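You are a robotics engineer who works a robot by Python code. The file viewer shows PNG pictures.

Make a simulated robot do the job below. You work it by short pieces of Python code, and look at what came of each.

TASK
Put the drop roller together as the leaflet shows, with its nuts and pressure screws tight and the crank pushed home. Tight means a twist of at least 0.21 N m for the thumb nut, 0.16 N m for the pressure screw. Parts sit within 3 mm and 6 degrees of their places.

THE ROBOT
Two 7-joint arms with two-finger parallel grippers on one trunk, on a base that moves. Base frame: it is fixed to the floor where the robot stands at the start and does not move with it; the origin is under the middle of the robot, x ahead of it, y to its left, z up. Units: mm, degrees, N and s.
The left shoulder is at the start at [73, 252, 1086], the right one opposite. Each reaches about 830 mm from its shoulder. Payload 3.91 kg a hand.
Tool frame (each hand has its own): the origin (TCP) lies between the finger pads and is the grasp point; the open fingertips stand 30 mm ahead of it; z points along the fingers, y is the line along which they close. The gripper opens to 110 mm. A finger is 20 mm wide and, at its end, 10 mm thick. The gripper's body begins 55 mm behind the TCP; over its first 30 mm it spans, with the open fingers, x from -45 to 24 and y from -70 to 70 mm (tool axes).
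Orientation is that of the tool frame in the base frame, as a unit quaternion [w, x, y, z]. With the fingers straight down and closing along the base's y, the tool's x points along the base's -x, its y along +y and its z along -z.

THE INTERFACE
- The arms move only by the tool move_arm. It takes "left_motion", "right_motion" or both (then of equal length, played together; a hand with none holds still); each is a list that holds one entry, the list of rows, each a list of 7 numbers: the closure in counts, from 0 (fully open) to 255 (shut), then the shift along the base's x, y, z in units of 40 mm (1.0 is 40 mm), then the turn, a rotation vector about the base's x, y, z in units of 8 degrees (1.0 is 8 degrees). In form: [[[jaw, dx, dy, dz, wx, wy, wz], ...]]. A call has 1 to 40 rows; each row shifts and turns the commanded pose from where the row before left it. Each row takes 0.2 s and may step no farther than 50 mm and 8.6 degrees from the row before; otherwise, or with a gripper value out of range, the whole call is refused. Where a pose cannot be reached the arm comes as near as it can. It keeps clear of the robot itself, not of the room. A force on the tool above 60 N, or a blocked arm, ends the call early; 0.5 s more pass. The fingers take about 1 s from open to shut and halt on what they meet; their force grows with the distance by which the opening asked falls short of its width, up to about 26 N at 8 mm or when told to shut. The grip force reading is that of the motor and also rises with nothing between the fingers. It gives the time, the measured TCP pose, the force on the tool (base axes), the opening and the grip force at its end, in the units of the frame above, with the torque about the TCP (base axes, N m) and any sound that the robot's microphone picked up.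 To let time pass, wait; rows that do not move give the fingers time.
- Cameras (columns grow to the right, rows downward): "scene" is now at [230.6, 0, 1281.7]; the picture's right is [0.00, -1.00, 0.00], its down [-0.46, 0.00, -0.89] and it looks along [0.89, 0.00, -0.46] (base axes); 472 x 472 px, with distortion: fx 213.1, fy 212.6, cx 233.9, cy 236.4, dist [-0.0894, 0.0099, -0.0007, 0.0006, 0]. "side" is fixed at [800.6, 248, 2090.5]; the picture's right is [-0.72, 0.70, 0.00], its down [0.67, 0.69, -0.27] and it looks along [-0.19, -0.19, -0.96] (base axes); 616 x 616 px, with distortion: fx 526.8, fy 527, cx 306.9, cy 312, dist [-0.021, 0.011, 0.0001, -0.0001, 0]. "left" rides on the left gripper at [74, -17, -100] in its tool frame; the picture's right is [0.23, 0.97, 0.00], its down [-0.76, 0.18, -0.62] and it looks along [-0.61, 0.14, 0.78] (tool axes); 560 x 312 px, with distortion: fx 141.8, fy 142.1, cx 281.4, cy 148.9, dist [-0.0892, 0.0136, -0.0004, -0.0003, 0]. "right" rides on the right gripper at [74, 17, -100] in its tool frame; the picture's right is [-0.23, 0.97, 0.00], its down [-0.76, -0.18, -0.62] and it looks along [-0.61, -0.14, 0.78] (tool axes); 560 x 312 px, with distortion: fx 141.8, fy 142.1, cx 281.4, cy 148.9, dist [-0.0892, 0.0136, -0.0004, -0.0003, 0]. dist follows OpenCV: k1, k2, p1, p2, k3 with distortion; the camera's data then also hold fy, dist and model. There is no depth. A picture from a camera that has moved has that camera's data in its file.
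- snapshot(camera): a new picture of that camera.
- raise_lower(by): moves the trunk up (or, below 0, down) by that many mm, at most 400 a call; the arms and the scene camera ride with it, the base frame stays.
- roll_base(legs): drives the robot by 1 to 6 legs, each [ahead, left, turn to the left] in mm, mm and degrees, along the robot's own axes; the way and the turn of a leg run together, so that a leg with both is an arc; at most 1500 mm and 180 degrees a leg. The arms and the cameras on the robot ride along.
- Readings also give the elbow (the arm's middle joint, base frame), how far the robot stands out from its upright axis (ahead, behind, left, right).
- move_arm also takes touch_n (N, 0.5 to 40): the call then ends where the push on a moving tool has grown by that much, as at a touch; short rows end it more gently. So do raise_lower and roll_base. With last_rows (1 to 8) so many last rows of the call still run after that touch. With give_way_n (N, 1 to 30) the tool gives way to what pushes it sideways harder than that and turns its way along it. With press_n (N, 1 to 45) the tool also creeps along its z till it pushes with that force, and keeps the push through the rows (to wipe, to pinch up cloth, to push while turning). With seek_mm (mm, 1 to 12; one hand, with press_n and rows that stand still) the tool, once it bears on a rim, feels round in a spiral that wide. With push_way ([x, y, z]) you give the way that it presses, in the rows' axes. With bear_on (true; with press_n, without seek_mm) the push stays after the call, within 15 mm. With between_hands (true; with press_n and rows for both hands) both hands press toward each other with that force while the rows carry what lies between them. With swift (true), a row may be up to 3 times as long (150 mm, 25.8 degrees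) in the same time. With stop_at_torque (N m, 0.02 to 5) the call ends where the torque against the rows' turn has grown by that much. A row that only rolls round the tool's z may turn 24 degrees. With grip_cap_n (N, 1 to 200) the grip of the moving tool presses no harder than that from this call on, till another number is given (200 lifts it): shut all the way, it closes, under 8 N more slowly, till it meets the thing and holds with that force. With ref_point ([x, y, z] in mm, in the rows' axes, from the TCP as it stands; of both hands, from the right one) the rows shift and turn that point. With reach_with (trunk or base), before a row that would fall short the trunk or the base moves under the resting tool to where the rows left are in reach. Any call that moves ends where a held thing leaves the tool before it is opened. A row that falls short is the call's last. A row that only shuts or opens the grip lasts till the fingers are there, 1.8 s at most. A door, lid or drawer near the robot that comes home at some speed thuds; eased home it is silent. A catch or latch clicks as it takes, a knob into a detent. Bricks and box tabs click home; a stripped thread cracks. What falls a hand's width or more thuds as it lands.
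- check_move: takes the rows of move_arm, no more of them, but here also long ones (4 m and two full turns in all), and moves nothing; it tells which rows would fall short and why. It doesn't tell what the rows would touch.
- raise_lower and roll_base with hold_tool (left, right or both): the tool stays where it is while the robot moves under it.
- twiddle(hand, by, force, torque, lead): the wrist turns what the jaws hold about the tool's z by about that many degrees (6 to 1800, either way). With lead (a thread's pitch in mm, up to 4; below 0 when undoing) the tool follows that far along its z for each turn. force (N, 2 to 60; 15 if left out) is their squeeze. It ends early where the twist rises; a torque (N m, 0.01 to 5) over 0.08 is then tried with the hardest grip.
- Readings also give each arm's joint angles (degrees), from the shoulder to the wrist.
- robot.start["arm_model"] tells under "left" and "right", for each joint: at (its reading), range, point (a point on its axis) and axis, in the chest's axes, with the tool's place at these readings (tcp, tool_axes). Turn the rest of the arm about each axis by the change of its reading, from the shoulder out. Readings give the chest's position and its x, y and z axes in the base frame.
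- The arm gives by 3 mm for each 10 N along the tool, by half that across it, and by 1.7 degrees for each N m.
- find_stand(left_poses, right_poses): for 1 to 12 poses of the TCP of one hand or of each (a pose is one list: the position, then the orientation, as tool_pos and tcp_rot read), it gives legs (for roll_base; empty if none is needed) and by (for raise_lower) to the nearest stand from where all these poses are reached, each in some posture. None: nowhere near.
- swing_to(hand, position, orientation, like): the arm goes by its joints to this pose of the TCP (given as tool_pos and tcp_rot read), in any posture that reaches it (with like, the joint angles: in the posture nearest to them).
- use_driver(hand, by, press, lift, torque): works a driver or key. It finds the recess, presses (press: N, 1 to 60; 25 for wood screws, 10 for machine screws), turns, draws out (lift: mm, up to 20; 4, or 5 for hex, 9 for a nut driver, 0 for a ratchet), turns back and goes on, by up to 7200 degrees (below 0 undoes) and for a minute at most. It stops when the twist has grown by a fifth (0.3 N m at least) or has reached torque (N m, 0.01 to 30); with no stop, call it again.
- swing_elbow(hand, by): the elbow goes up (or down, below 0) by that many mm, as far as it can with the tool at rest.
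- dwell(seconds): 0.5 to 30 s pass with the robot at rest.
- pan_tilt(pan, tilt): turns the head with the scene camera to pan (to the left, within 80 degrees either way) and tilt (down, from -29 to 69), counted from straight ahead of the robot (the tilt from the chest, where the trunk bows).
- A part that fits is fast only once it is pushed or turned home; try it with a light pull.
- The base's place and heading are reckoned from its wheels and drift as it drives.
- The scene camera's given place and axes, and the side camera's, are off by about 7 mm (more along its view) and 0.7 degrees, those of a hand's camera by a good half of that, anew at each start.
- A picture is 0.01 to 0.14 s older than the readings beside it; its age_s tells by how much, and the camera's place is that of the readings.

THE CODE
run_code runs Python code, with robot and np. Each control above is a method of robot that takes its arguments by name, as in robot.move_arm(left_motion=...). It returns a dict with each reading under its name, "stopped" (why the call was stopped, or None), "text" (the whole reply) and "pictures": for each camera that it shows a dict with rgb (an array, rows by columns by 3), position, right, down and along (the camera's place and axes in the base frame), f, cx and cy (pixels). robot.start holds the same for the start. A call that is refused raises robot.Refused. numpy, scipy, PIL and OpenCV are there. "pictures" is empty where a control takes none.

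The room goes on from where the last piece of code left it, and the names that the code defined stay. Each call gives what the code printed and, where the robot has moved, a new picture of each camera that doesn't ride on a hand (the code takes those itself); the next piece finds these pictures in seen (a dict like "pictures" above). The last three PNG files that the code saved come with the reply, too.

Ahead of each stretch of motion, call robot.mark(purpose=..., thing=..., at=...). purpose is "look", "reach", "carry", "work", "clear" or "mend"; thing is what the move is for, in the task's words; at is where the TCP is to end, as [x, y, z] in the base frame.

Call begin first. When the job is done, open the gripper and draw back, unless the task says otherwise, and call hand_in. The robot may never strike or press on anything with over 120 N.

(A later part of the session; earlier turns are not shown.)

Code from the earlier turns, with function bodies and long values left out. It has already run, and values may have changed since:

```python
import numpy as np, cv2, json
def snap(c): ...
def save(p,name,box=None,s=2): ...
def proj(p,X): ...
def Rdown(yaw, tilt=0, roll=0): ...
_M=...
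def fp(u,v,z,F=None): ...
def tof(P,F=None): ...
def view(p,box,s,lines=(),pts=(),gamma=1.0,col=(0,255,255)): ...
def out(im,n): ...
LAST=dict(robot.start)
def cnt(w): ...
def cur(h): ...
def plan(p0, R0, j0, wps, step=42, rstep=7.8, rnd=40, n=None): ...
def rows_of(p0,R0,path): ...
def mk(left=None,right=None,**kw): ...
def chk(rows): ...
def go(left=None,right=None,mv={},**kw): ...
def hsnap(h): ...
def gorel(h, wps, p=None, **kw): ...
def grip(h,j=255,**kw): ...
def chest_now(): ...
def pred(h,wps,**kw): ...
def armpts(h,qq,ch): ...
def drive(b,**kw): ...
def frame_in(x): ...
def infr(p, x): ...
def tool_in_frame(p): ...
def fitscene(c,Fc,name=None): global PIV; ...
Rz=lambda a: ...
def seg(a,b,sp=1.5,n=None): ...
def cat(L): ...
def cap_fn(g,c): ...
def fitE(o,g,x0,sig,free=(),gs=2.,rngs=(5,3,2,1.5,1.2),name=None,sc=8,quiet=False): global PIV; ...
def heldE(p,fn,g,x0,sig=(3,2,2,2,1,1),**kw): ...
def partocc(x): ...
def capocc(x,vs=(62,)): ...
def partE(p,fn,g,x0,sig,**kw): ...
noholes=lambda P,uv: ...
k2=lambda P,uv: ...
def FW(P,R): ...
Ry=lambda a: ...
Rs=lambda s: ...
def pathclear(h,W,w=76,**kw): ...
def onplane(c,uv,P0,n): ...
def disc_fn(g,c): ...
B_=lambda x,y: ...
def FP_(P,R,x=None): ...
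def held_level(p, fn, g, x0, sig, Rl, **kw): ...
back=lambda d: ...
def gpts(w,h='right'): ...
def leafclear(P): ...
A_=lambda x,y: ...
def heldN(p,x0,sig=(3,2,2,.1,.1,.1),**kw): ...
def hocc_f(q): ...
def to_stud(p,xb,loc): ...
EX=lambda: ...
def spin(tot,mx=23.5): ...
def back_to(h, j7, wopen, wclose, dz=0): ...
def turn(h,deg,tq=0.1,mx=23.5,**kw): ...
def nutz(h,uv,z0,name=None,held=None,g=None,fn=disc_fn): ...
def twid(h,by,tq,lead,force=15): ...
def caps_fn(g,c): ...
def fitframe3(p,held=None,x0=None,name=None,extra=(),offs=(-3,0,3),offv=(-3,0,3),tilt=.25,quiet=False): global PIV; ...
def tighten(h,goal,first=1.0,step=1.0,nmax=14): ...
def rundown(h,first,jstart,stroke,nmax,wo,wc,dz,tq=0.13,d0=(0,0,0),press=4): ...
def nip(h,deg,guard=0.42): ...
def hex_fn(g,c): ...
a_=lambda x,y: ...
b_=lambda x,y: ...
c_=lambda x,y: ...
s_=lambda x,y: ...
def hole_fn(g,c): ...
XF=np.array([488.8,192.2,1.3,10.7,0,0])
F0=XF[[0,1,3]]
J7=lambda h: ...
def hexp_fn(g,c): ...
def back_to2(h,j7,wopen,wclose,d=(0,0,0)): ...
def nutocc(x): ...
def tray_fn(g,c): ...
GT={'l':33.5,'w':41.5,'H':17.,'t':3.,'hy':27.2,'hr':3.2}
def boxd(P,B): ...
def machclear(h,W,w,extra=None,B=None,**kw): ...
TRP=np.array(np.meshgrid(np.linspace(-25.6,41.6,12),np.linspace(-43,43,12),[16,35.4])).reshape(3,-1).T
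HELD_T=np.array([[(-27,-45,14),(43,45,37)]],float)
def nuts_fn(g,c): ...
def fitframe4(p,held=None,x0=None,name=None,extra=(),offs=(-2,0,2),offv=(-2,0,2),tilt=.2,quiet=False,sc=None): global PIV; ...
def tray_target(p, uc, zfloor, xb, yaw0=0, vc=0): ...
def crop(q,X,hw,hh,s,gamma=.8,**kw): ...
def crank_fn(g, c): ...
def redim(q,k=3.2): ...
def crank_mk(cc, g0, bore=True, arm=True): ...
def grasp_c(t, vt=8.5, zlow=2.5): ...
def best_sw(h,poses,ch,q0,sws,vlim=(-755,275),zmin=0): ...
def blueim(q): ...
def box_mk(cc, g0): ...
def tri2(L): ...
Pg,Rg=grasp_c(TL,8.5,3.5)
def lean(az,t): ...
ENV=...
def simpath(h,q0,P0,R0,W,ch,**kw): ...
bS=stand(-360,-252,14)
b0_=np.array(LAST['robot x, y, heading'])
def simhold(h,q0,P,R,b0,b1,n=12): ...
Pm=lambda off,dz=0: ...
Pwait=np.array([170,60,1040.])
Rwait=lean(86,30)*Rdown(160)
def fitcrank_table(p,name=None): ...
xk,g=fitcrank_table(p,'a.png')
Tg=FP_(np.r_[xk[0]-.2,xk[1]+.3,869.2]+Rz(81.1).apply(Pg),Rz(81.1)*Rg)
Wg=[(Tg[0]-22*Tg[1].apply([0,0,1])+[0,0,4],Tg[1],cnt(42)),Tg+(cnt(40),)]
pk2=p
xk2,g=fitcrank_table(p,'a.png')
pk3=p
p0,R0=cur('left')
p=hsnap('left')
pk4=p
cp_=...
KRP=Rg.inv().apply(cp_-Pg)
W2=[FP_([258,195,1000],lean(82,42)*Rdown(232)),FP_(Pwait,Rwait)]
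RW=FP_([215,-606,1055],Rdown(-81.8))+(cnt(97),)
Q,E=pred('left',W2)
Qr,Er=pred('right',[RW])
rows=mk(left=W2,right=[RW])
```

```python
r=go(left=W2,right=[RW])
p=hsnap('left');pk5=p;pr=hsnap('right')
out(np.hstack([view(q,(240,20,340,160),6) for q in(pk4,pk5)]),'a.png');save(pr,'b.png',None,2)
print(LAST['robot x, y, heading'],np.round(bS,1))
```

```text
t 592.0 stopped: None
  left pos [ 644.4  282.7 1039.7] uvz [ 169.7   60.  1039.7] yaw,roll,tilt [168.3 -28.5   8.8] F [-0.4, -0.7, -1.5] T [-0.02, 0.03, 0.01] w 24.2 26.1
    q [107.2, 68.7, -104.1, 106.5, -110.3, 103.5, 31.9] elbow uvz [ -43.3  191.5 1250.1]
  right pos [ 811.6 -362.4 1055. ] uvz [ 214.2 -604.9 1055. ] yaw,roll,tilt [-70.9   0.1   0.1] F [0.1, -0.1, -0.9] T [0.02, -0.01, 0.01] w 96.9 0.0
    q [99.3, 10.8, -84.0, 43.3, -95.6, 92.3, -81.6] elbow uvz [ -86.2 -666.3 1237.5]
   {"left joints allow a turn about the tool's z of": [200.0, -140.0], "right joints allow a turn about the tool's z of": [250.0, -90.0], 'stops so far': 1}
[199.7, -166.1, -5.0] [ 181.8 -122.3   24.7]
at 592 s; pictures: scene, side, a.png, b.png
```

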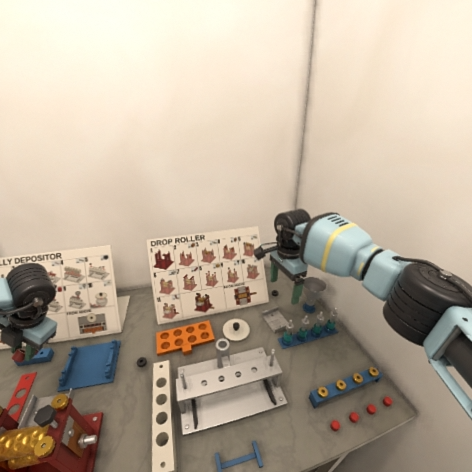

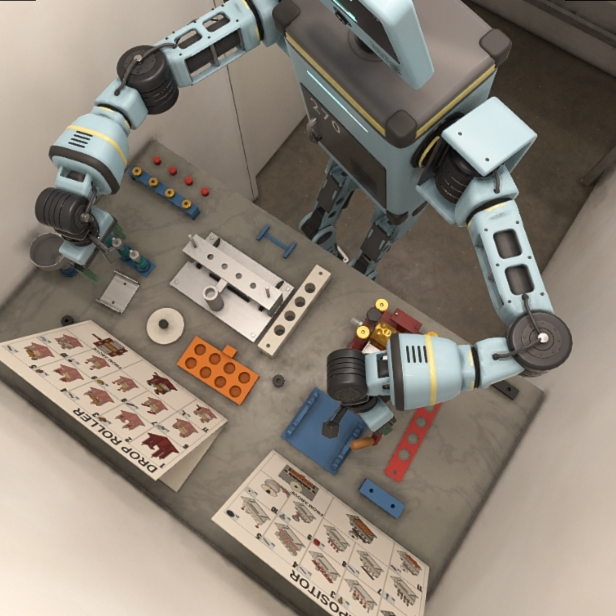

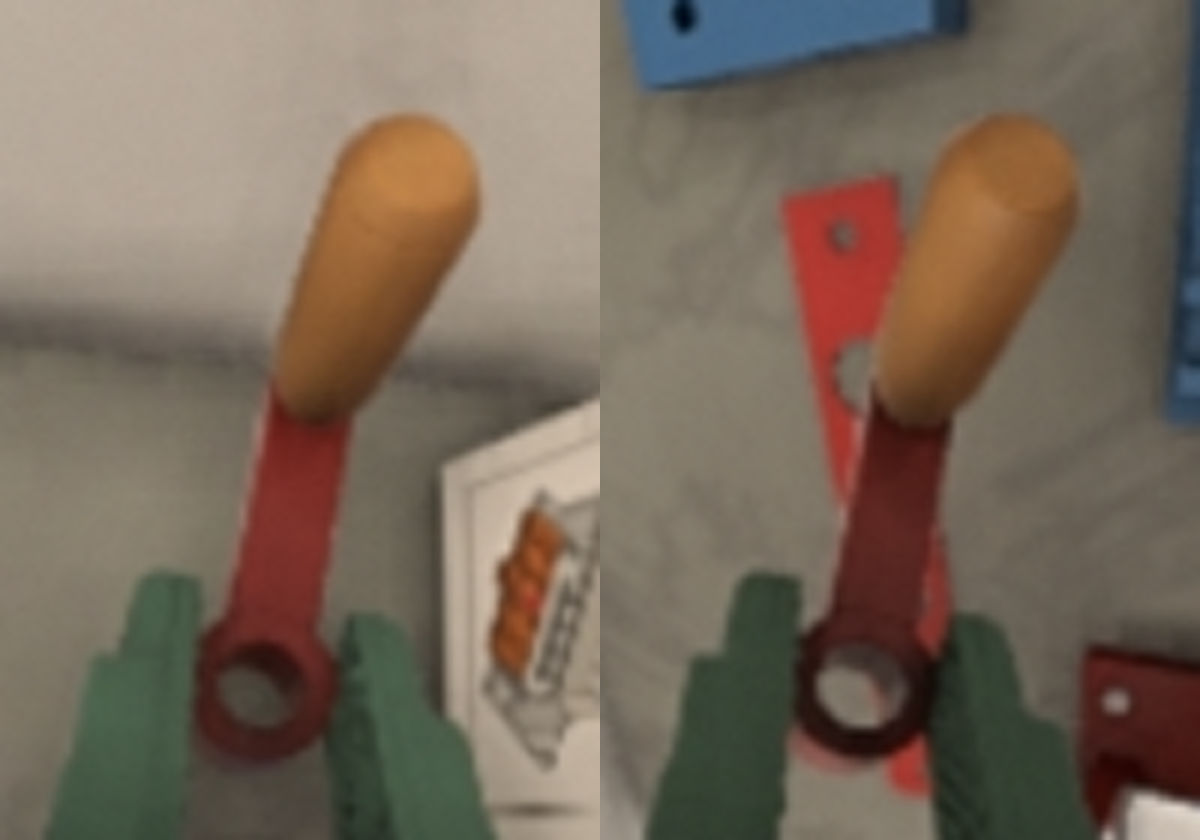

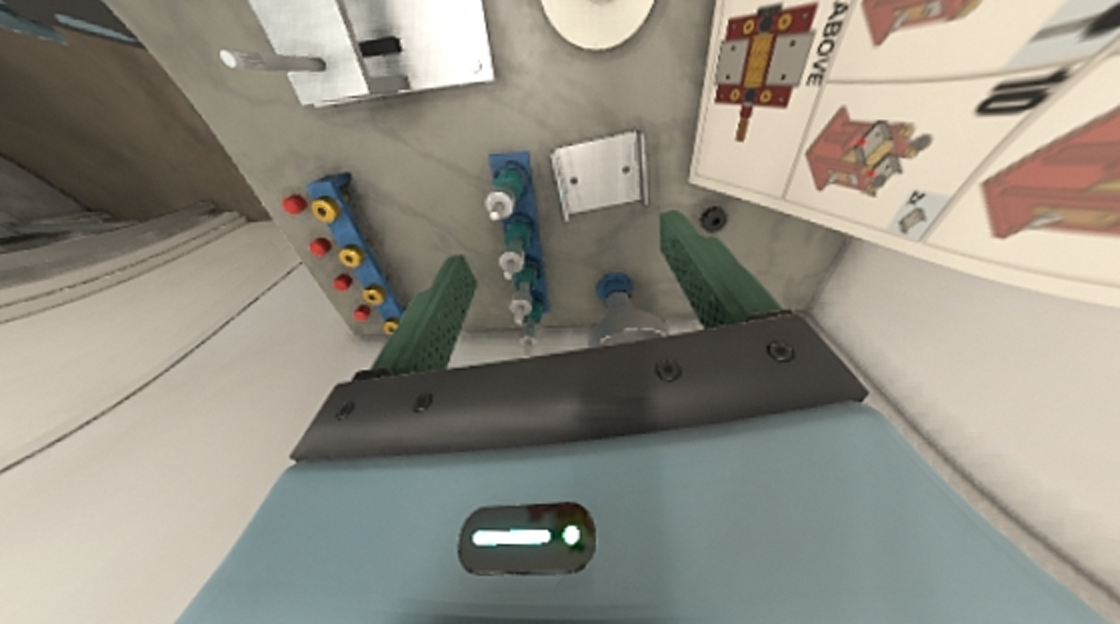

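```python
pr['xF']=XF.copy();prA=pr
xt2,g=partE(pr,tray_fn,GT,[253.6,-615.2,853.2,98.2,0,0],[5,5,1,3,.2,.2])
XF_L3=XF.copy()
robot.mark(purpose='reach',thing='tray',at=FP_([254.7,-623,885],Rdown(-81.8))[0].round().tolist())
r=drive(bS,hold_tool='both')
print(r['text'][:600])
pr=hsnap('right');p=hsnap('left');pk6=p;save(pr,'b.png',None,2);save(p,'a.png',None,2)
```

```text
fit [253.52, -619.2, 854.29, 98.27, -0.0, -0.0] {} n 250 med 0.1 sd [0.28, 0.4, 1.28, 0.43, 0.2, 0.2]
t 596.7 stopped: None
  left pos [ 653.5  273.5 1040.2] uvz [ 176.9   49.3 1040.2] yaw,roll,tilt [167.2 -28.7   9.1] F [-0.6, 0.7, -0.5] T [-0.01, 0.03, 0.02] w 24.2 25.4
    q [103.3, 13.1, -101.6, 65.1, -108.4, 97.5, 17.4] elbow uvz [ -88.4  119.1 1248. ]
  right pos [ 809.2 -375.  1055.9] uvz [ 209.5 -616.8 1055.9] yaw,roll,tilt [-72.    0.    0.3] F [0.9, -1.0, 0.3] T [-0.04, 0.0, 0.04] w 96.9 0.1
    q [94.1, 68.2, -79.9, 86.4, -93.2, 93.3, -66.2] elbow uvz [ -70.  -746.4 1231.5]
   {'stops so far': 1}
base [182.4, -126.4, 23.8] wanted [ 181.8 -122.3   24.7]
time: 596.7
left_tool_pos: [653.5, 273.5, 1040.2]
left_tcp_rot: [-0.254, 0.962, -0.088, -0.049]
left_wrist_force: [-0.6, 0.7, -0.5]
left_torque: [-0.01, 0.03, 0.02]
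left_gripper_width: 24.2
left_grip_force: 25.4
left_joint angles: [103.3, 13.1, -101.6, 65.1, -108.4, 97.5, 17.4]
left_elbow: [379.8, 292.8, 1248.0]
right_tool_pos: [809.2, -375.0, 1055.9]
right_tcp_rot: [0.002, 0.588, 0.809, -0.001]
right_wrist_force: [0.9, -1.0, 0.3]
right_torque: [-0.04, 0.0, 0.04]
right_gripper_width: 96.9
right_grip_force: 0.1
right_joint angles: [94.1, 68.2, -79.9, 86.4, -93.2, 93.3, -66.2]
right_elbow: [558.
at 597 s; pictures: scene, side, b.png, a.png
```

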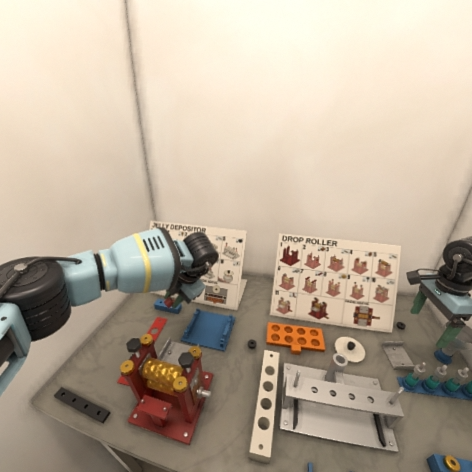

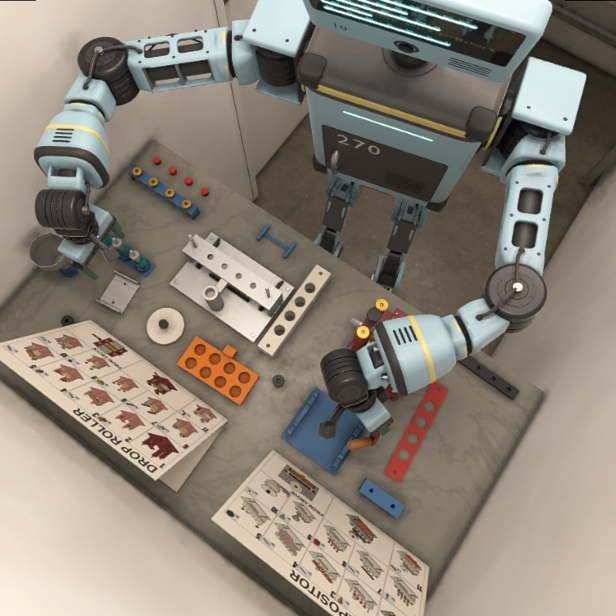

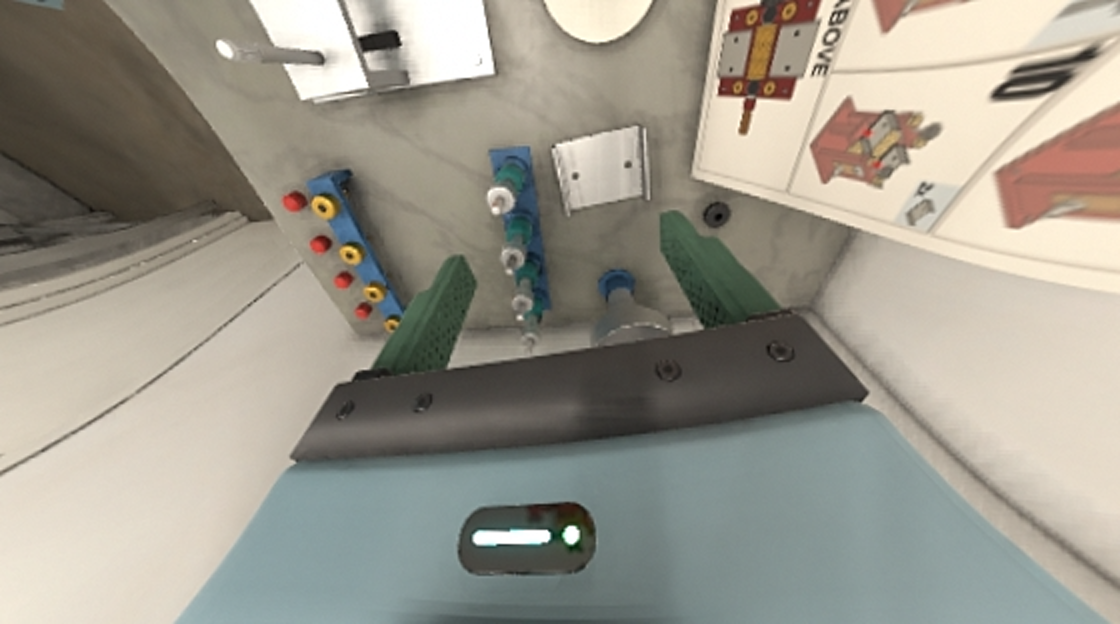

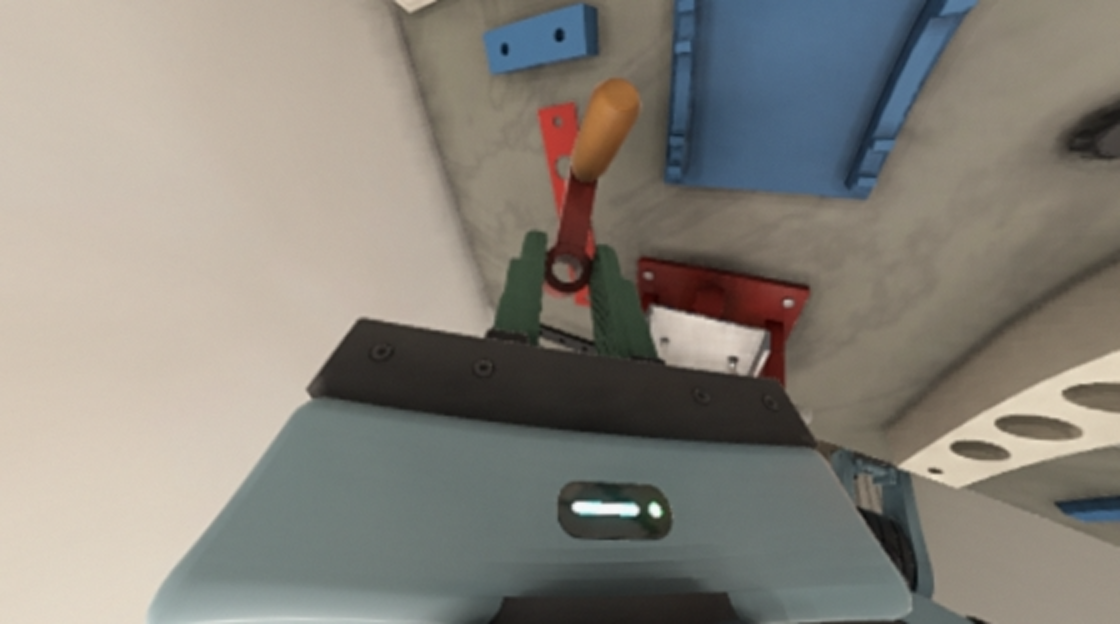

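```python
pr['xF']=XF_L3.copy()
xt2b,g=partE(pr,tray_fn,GT,[250,-627,854,97.2,0,0],[6,6,1,3,.2,.2],rngs=(6,4,3,2,1.5,1.2),name='a.png',sc=10)
# rigid change from left hand (stayed put) and tray
A=np.array([fp(*xt2[:3])[:2],pk5['tp'][:2]]);B=np.array([fp(*xt2b[:3])[:2],pk6['tp'][:2]])
ang=np.degrees(np.arctan2(*(B[1]-B[0])[::-1])-np.arctan2(*(A[1]-A[0])[::-1]));print(ang)
o=B.mean(0)+Rz(ang).apply(np.r_[XF_L3[:2]-A.mean(0),0])[:2]
XF=np.array([o[0],o[1],XF_L3[2],XF_L3[3]+ang,0,0]);F0=XF[[0,1,3]];print(XF)
HK=np.array([[(-25,-15,-10),(75,15,75)]],float)
x=fitframe4(pk6,HK,name='c.png',sc=8)
sc=snap('scene');xs=fitscene(sc,F0,name='b.png')
```

```text
fit [247.83, -626.97, 854.88, 97.42, 0.01, -0.01] {} n 250 med 0.1 sd [0.26, 0.39, 1.26, 0.41, 0.2, 0.2]
-0.9851379738788814
[494.8 188.3   1.3   9.7   0.    0. ]
[(214.0, [500.8, 191.1, 4.2, 9.7, 4.5, -0.0]), (207.0, [493.0, 189.6, 1.6, 9.9, 0.0, -0.0]), (207.0, [498.9, 190.2, 2.0, 9.8, 4.0, -0.0]), (205.0, [492.3, 189.0, 0.3, 9.8, 0.0, 0.0])]
fit [495.78, 192.29, -2.76, 10.36, 0.04, -1.31] n 185 med px 0.18 sd [1.24, 0.87, 2.04, 0.41, 0.24, 0.44]
fit [495.16, 191.0, -6.97, 7.56, 0.23, -1.98] n 685 med px 0.24 sd [0.71, 0.9, 1.76, 0.2, 0.35, 0.29]
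at 597 s; pictures: a.png, c.png, b.png
```

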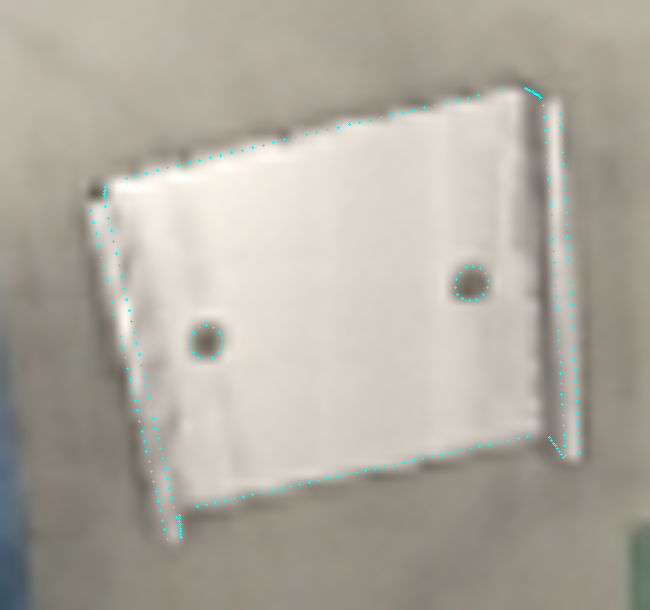

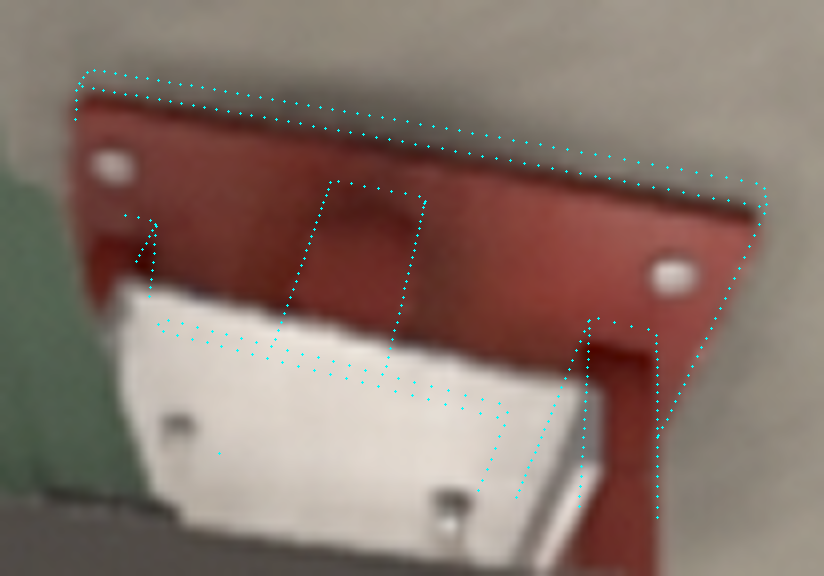

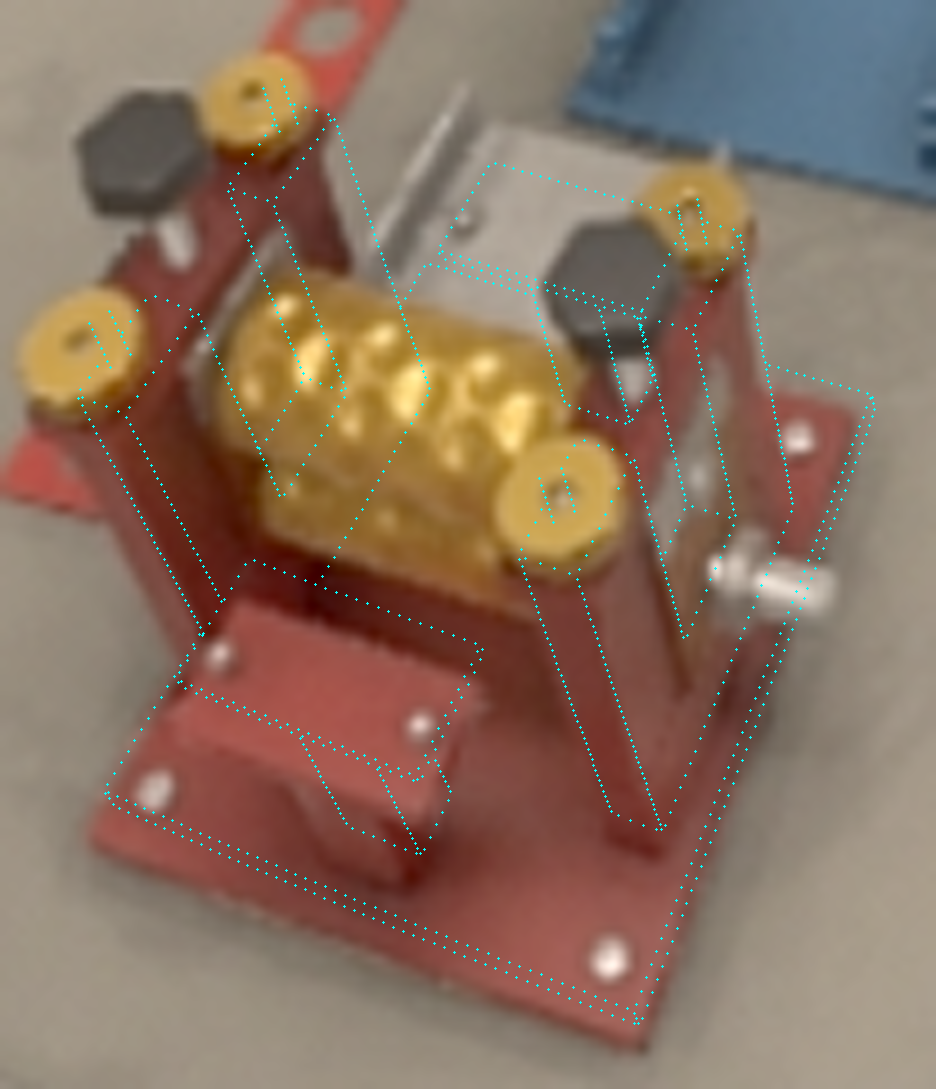

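```python
XF=np.array([495.1,188.6,1.5,9.7,0,0]);F0=XF[[0,1,3]]
TRAYS=[61.8]
def trayocc(x):
    t,R=frame_in(x);return [(t,R,np.array([((u-35,-44,940),(u+35,44,947)) for u in TRAYS]+[((u-35,s*41.3-3,940),(u+35,s*41.3+3,963)) for u in TRAYS for s in(1,-1)],float))]
EX=lambda:partocc(XF)+capocc(XF,(62,-62))+trayocc(XF)
pr['xF']=XF.copy();xt,g=partE(pr,tray_fn,GT,[253.5,-619,853.2,98.3,0,0],[5,5,.5,3,.2,.2])
e=np.array([np.cos(np.radians(xt[3]-180)),np.sin(np.radians(xt[3]-180))]);g2=xt[:2]+8*e;print(g2,tof(cur('right')[0]))
ENV2=np.array([[(152,-790,850),(178,-590,962)],[(145,-790,850),(186,-582,875)],[(230,-812,850),(322,-718,975)]],float)
W=[FP_([g2[0]-2,g2[1]+2,1005],Rdown(xt[3]-180)),FP_([*g2,930],Rdown(xt[3]-180))]
Q,E=pred('right',W);print(pathclear('right',W+[FP_([*g2,885],Rdown(xt[3]-180))],97),machclear('right',W+[FP_([*g2,885],Rdown(xt[3]-180))],97,B=ENV2).round().min(0))
r=go(right=W,step=36)
pr=hsnap('right');pu1=pr;pr['xF']=XF.copy();save(pr,'b.png',None,2);print(tof(pr['tp']))
xt,g=partE(pr,tray_fn,GT,[*xt[:2],853.2,98.3,0,0],[4,4,1,3,.2,.2],free=('l','w','hy','hr'),gs=.5,name='a.png',sc=10)
```

```text
fit [253.14, -617.93, 854.69, 98.41, 0.01, -0.01] {} n 251 med 0.1 sd [0.26, 0.39, 1.26, 0.41, 0.2, 0.2]
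[ 254.3 -625.8] [ 214.6 -608.5 1055.9]
right elbow v range -738.0 -710.0 z min 1187.0 end [ -35.2 -710.5 1187. ] q end [ 83.3  59.6 -83.4  67.5 -95.   78.2 -76.4] margin [77. 80. 64. 62. 69. 24. 96.]
[456.1  27.8] [10.  4. 45.]
t 598.3 stopped: None
  right pos [ 848.7 -385.1  932.3] uvz [ 251.9 -625.1  932.3] yaw,roll,tilt [-72.    0.    0.3] F [0.2, -0.1, -0.1] T [-0.03, -0.01, 0.0] w 96.9 0.1
    q [82.4, 59.7, -82.3, 67.9, -95.9, 78.5, -75.9] elbow uvz [ -36.5 -710.3 1184.5]
   {"right joints allow a turn about the tool's z of": [250.0, -90.0], 'stops so far': 1}
[ 252.9 -628.   931.9]
fit [254.54, -618.94, 853.28, 98.21, 0.02, -0.01] {'l': 33.58, 'w': 42.79, 'hy': 26.88, 'hr': 3.58} n 254 med 0.14 sd [0.11, 0.36, 0.93, 0.22, 0.21, 0.2, 0.22, 0.26, 0.36, 0.25]
at 598 s; pictures: scene, side, b.png, a.png
```

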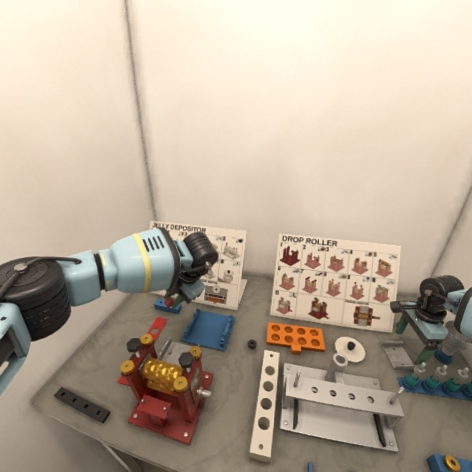

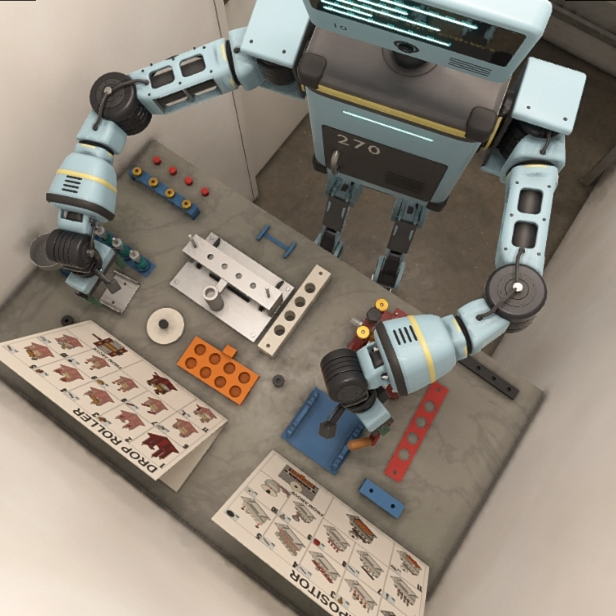

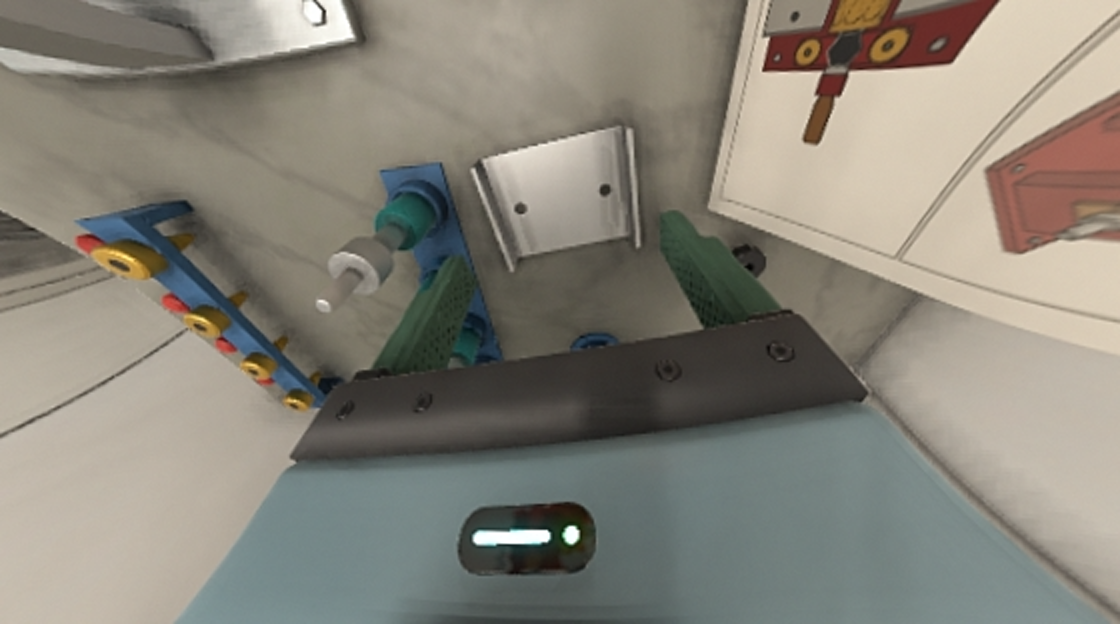

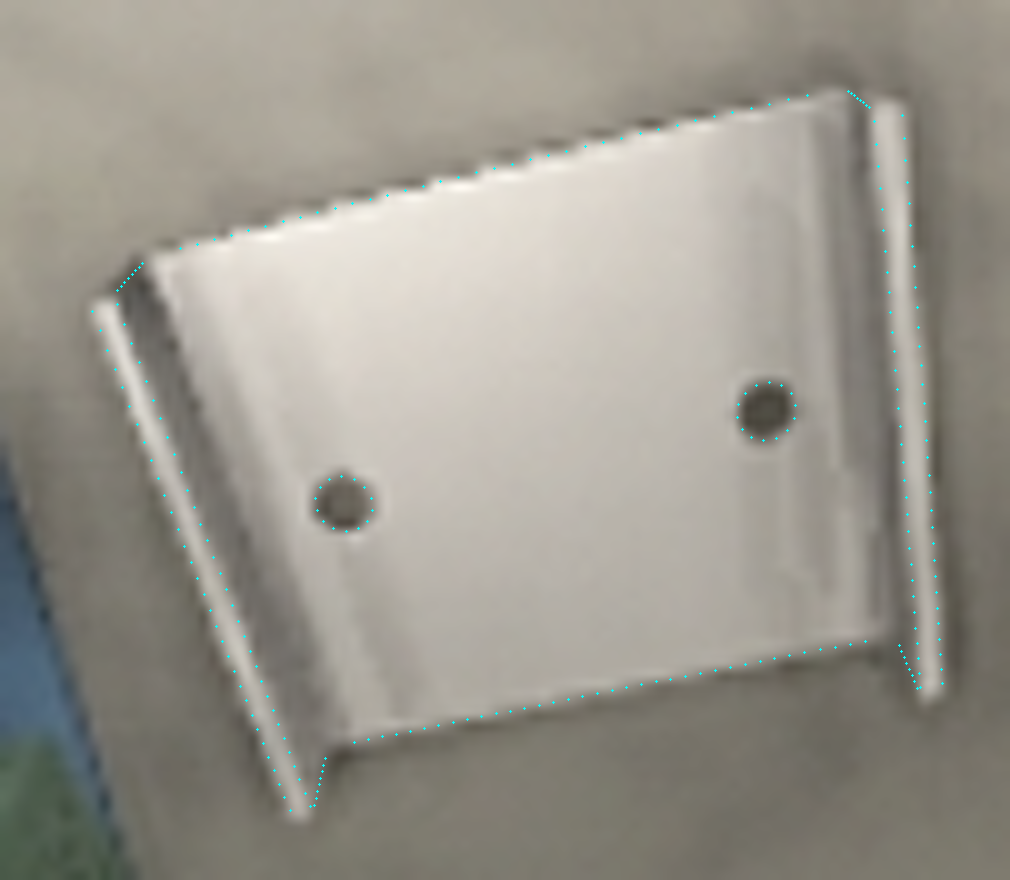

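```python
e=np.array([np.cos(np.radians(xt[3]-180)),np.sin(np.radians(xt[3]-180))]);g2=xt[:2]+8*e
T=FP_([*g2,885],Rdown(xt[3]-180))
W=[(T[0]+[0,0,25],T[1],cnt(96)),T+(cnt(95),)]
r=gorel('right',W,pr,step=18,mv=dict(touch_n=6))
if not r['stopped']:
    r=grip('right',255)
pr=hsnap('right');pu2=pr;save(pr,'b.png',(120,40,400,200),4);print(tof(pr['tp']))
xb,g=heldE(pr,tray_fn,GT,[-8,0,-32,0,0,0],[3,2,2,2,.5,.5],free=('hy','hr','w'),gs=.5,name='a.png',sc=8)
```

```text
t 600.5 stopped: None
  right pos [ 851.2 -383.2  885.5] uvz [ 254.7 -623.6  885.5] yaw,roll,tilt [-72.   -0.1  -0.2] F [1.3, -0.2, -0.4] T [0.01, 0.01, 0.02] w 94.8 0.1
    q [78.2, 56.4, -82.6, 62.5, -95.6, 73.6, -78.2] elbow uvz [ -30.6 -699.5 1164.7]
   {"right joints allow a turn about the tool's z of": [250.0, -90.0], 'stops so far': 1}
t 601.5 stopped: None
  right pos [ 851.3 -383.2  885.7] uvz [ 254.8 -623.6  885.7] yaw,roll,tilt [-72.   -0.1  -0.2] F [0.0, 0.3, 1.0] T [-0.08, 0.02, -0.03] w 85.6 25.4
    q [78.2, 56.4, -82.6, 62.4, -95.6, 73.6, -78.2] elbow uvz [ -30.6 -699.5 1164.7]
   {'left_mean force': [-0.14, -0.01, -1.44], 'right_mean force': [-0.22, 0.1, -0.01], "right joints allow a turn about the tool's z of": [250.0, -90.0], 'stops so far': 1}
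[ 256.  -625.6  886.9]
fit [-7.11, 0.08, -32.24, -0.08, -0.12, 0.07] {'hy': 26.85, 'hr': 3.44, 'w': 42.76} n 247 med 0.16 sd [0.25, 0.12, 0.61, 0.2, 0.47, 0.45, 0.29, 0.19, 0.25]
at 602 s; pictures: scene, side, b.png, a.png
```

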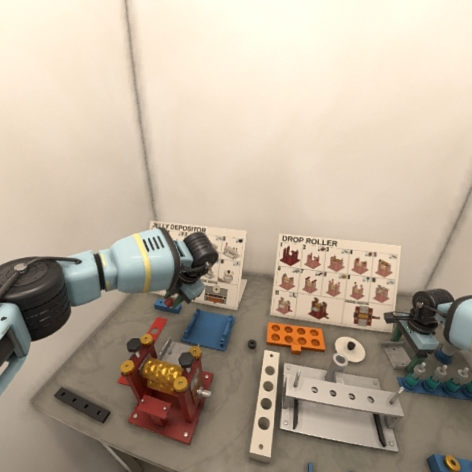

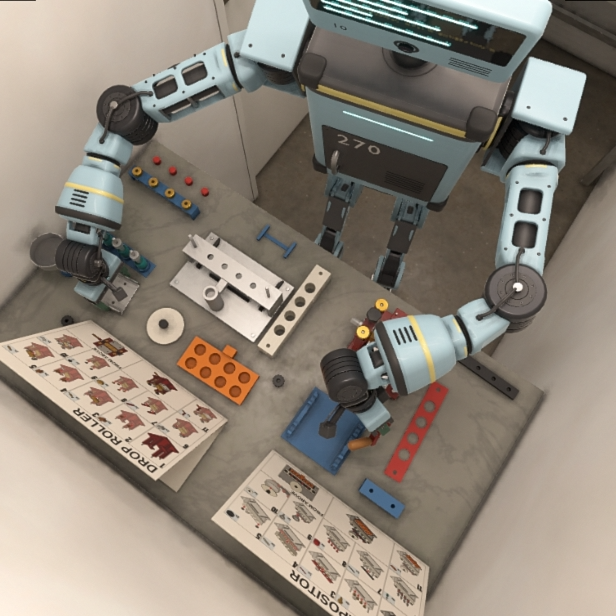

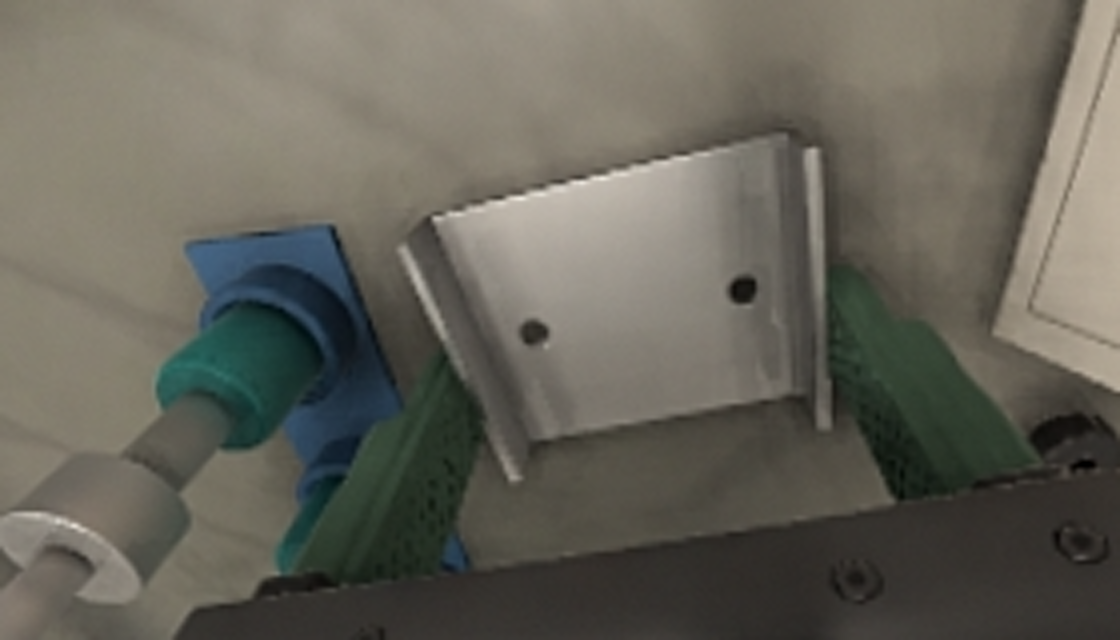

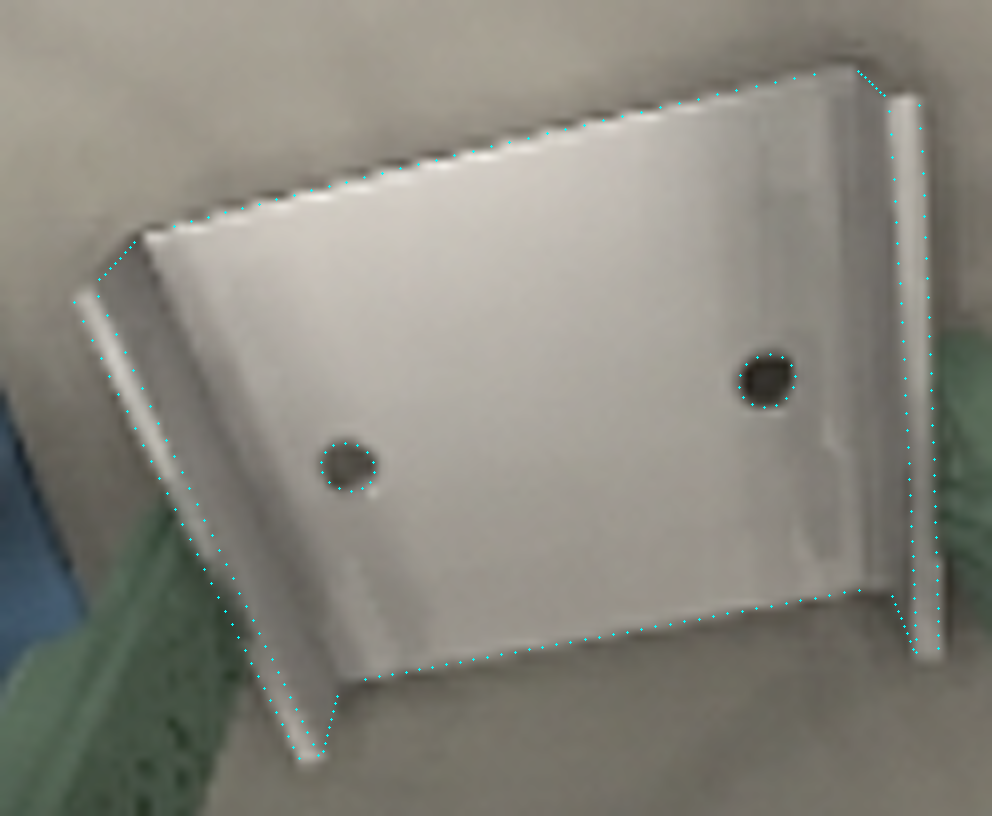

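```python
xbR=np.array([-7.1,0.08,-32.2,-0.08,0,0])
def segd(a,b,c,d,n=25):
    A=np.linspace(a,b,n);B=np.linspace(c,d,n);return np.linalg.norm(A[:,None]-B[None],axis=2).min()
def armgap(qL,qR,ch):
    o=[]
    for h,q in(('left',qL),('right',qR)):
        tcp,R,el,wr=armpts(h,q,ch);sh=ch[0]+ch[1]@_M[h]['pt'][1];o.append([(sh,el),(el,wr),(wr,tcp)])
    return min(segd(*a,*b) for a in o[0] for b in o[1])
p0,R0=cur('right');pl0,Rl0=cur('left')
WR=[(p0+[0,0,130],R0),FP_([165,-505,1062],Rdown(-102)),FP_([10,-290,1062],Rdown(-140)),FP_([-118,-125,1030],Rdown(-171)),FP_([-126,-25,1010],Rdown(-180)),FP_([-106,0,1002],Rdown(-180))]
Pwait2=np.array([165,160,1040.]);WL=[FP_(Pwait2,Rwait)]
Qr,Er=pred('right',WR+[FP_([-69,0,990],Rdown(-180)),FP_([-69,0,977],Rdown(-180))]);Ql,El=pred('left',WL)
ch=chest_now();print([round(armgap(Ql[-1],q,ch)) for q in Qr[-10:]],[round(armgap(LAST['left_joint angles'],q,ch)) for q in Qr[-10:]])
ENV3=np.vstack([ENV,ENV2,[((60,-515,850),(70,-503,992)),((120,-422,850),(162,-380,965))]])
print(machclear('right',WR,86,TRP,B=ENV3).round().min(0),pathclear('right',WR,86))
rows=mk(left=WL,right=WR);print(len(rows['right']),chk(rows))
P_=plan(p0,R0,255,WR+[FP_([-69,0,990],Rdown(-180)),FP_([-69,0,977],Rdown(-180))]);n=len(P_)
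print(chk({'right':rows_of(p0,R0,P_),'left':rows_of(pl0,Rl0,plan(pl0,Rl0,255,WL,n=n-6))+[[255,0,0,0,0,0,0]]*6}))
```

```text
right elbow v range -732.0 -299.0 z min 1172.0 end [ -15.1 -304.  1171.6] q end [  87.9  -15.3  -89.6   76.1 -103.5   90.7  105.5] margin [76.  7. 57. 20. 60. 17. 54.]
left elbow v range 136.0 179.0 z min 1251.0 end [-124.9  178.5 1253.4] q end [ 104.3   23.8 -102.8   66.3 -110.1   93.     9. ] margin [ 66.  39.  44.  64.  54.  18. 156.]
[347, 327, 307, 275, 239, 206, 177, 162, 155, 159] [271, 257, 243, 227, 201, 165, 134, 116, 108, 113]
[ 15.  15.  34.  54.  41. 112.  17. 355. 251.  93.  90.  32. 115.  17.  15.  47.  47.  62.] [384.2  42.2]
23 every row is in reach
every row is in reach
at 602 s; pictures: scene, side
```

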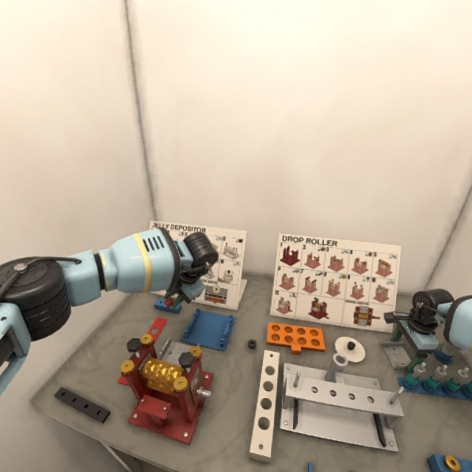

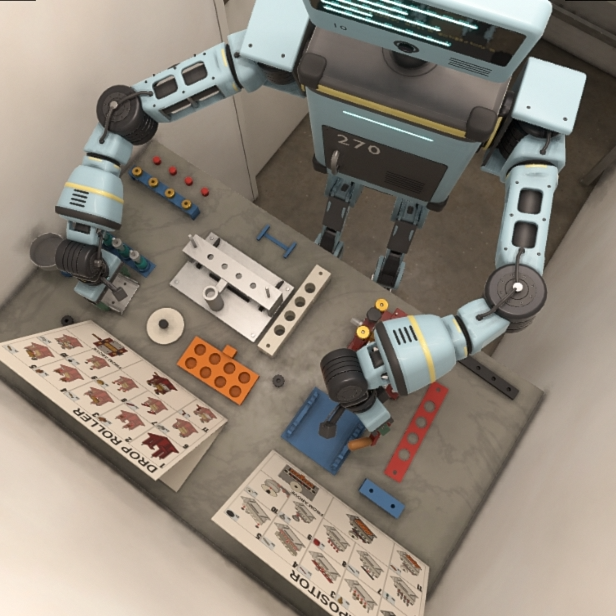

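```python
robot.mark(purpose='carry',thing='tray',at=FP_([-69,0,977],Rdown(-180))[0].round().tolist())
r=go(left=WL,right=WR)
pr=hsnap('right');pu3=pr;save(pr,'b.png',None,2);print(tof(pr['tp']))
xF=fitframe4(pr,HELD_T,name='a.png',offs=(-3,0,3),offv=(-3,0,3));print(tool_in_frame(pr))
xb2,g=heldE(pr,tray_fn,GT,xbR,[3,2,2,2,.5,.5],free=('hy','hr','w'),gs=.5)
c=infr(pr,xF);uv=proj(c,np.array([[-61.8,0,945.]]))[0]
out(view(c,(uv[0]-60,uv[1]-35,uv[0]+60,uv[1]+35),10,pts=[(-61.8,s*27.2,z) for s in(1,-1) for z in(941.7,950)],lines=[((-46.4,-33.7,941.7),(-46.4,33.7,941.7)),((-46.4,-33.7,941.7),(-77,-33.7,941.7)),((-46.4,33.7,941.7),(-77,33.7,941.7))],gamma=.8),'c.png')
```

```text
t 606.6 stopped: None
  left pos [ 631.9  375.9 1039.9] uvz [ 166.4  161.6 1039.9] yaw,roll,tilt [167.2 -28.7   9.1] F [0.2, -0.2, -0.9] T [-0.03, 0.01, 0.02] w 24.2 25.9
    q [104.1, 23.6, -102.7, 65.5, -110.3, 92.8, 8.5] elbow uvz [-123.   176.  1251.3]
  right pos [ 392.5  171.7 1004.3] uvz [-104.     0.6 1004.3] yaw,roll,tilt [-170.1   -0.     0.2] F [0.6, 0.5, -2.0] T [0.03, 0.02, -0.03] w 85.6 26.3
    q [90.3, -16.8, -88.8, 81.3, -101.0, 92.7, 111.9] elbow uvz [ -19.3 -295.5 1186.8]
   {"left joints allow a turn about the tool's z of": [180.0, -170.0], "right joints allow a turn about the tool's z of": [60.0, -280.0], 'stops so far': 1}
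[-104.9   -1.3 1004.8]
[(221.0, [493.3, 190.0, 1.4, 10.2, 0.1, -0.3]), (220.0, [493.5, 188.6, 3.2, 10.1, -0.0, 0.1]), (217.0, [493.4, 188.5, 3.3, 10.0, -0.0, 0.0]), (187.0, [493.9, 186.5, 1.3, 9.8, 0.1, 1.0])]
fit [493.45, 189.45, 2.09, 10.17, 0.15, -0.14] n 246 med px 0.17 sd [0.1, 0.31, 0.33, 0.1, 0.12, 0.16]
(array([-103.5,   -1.6, 1002.4]), array([179.5,   0.1,  -0.2]))
fit [-7.26, 0.27, -32.3, 0.03, -0.2, -0.08] {'hy': 26.89, 'hr': 3.89, 'w': 42.57} n 251 med 0.16 sd [0.23, 0.12, 0.59, 0.2, 0.51, 0.46, 0.31, 0.21, 0.24]
at 607 s; pictures: scene, side, b.png, a.png, c.png
```

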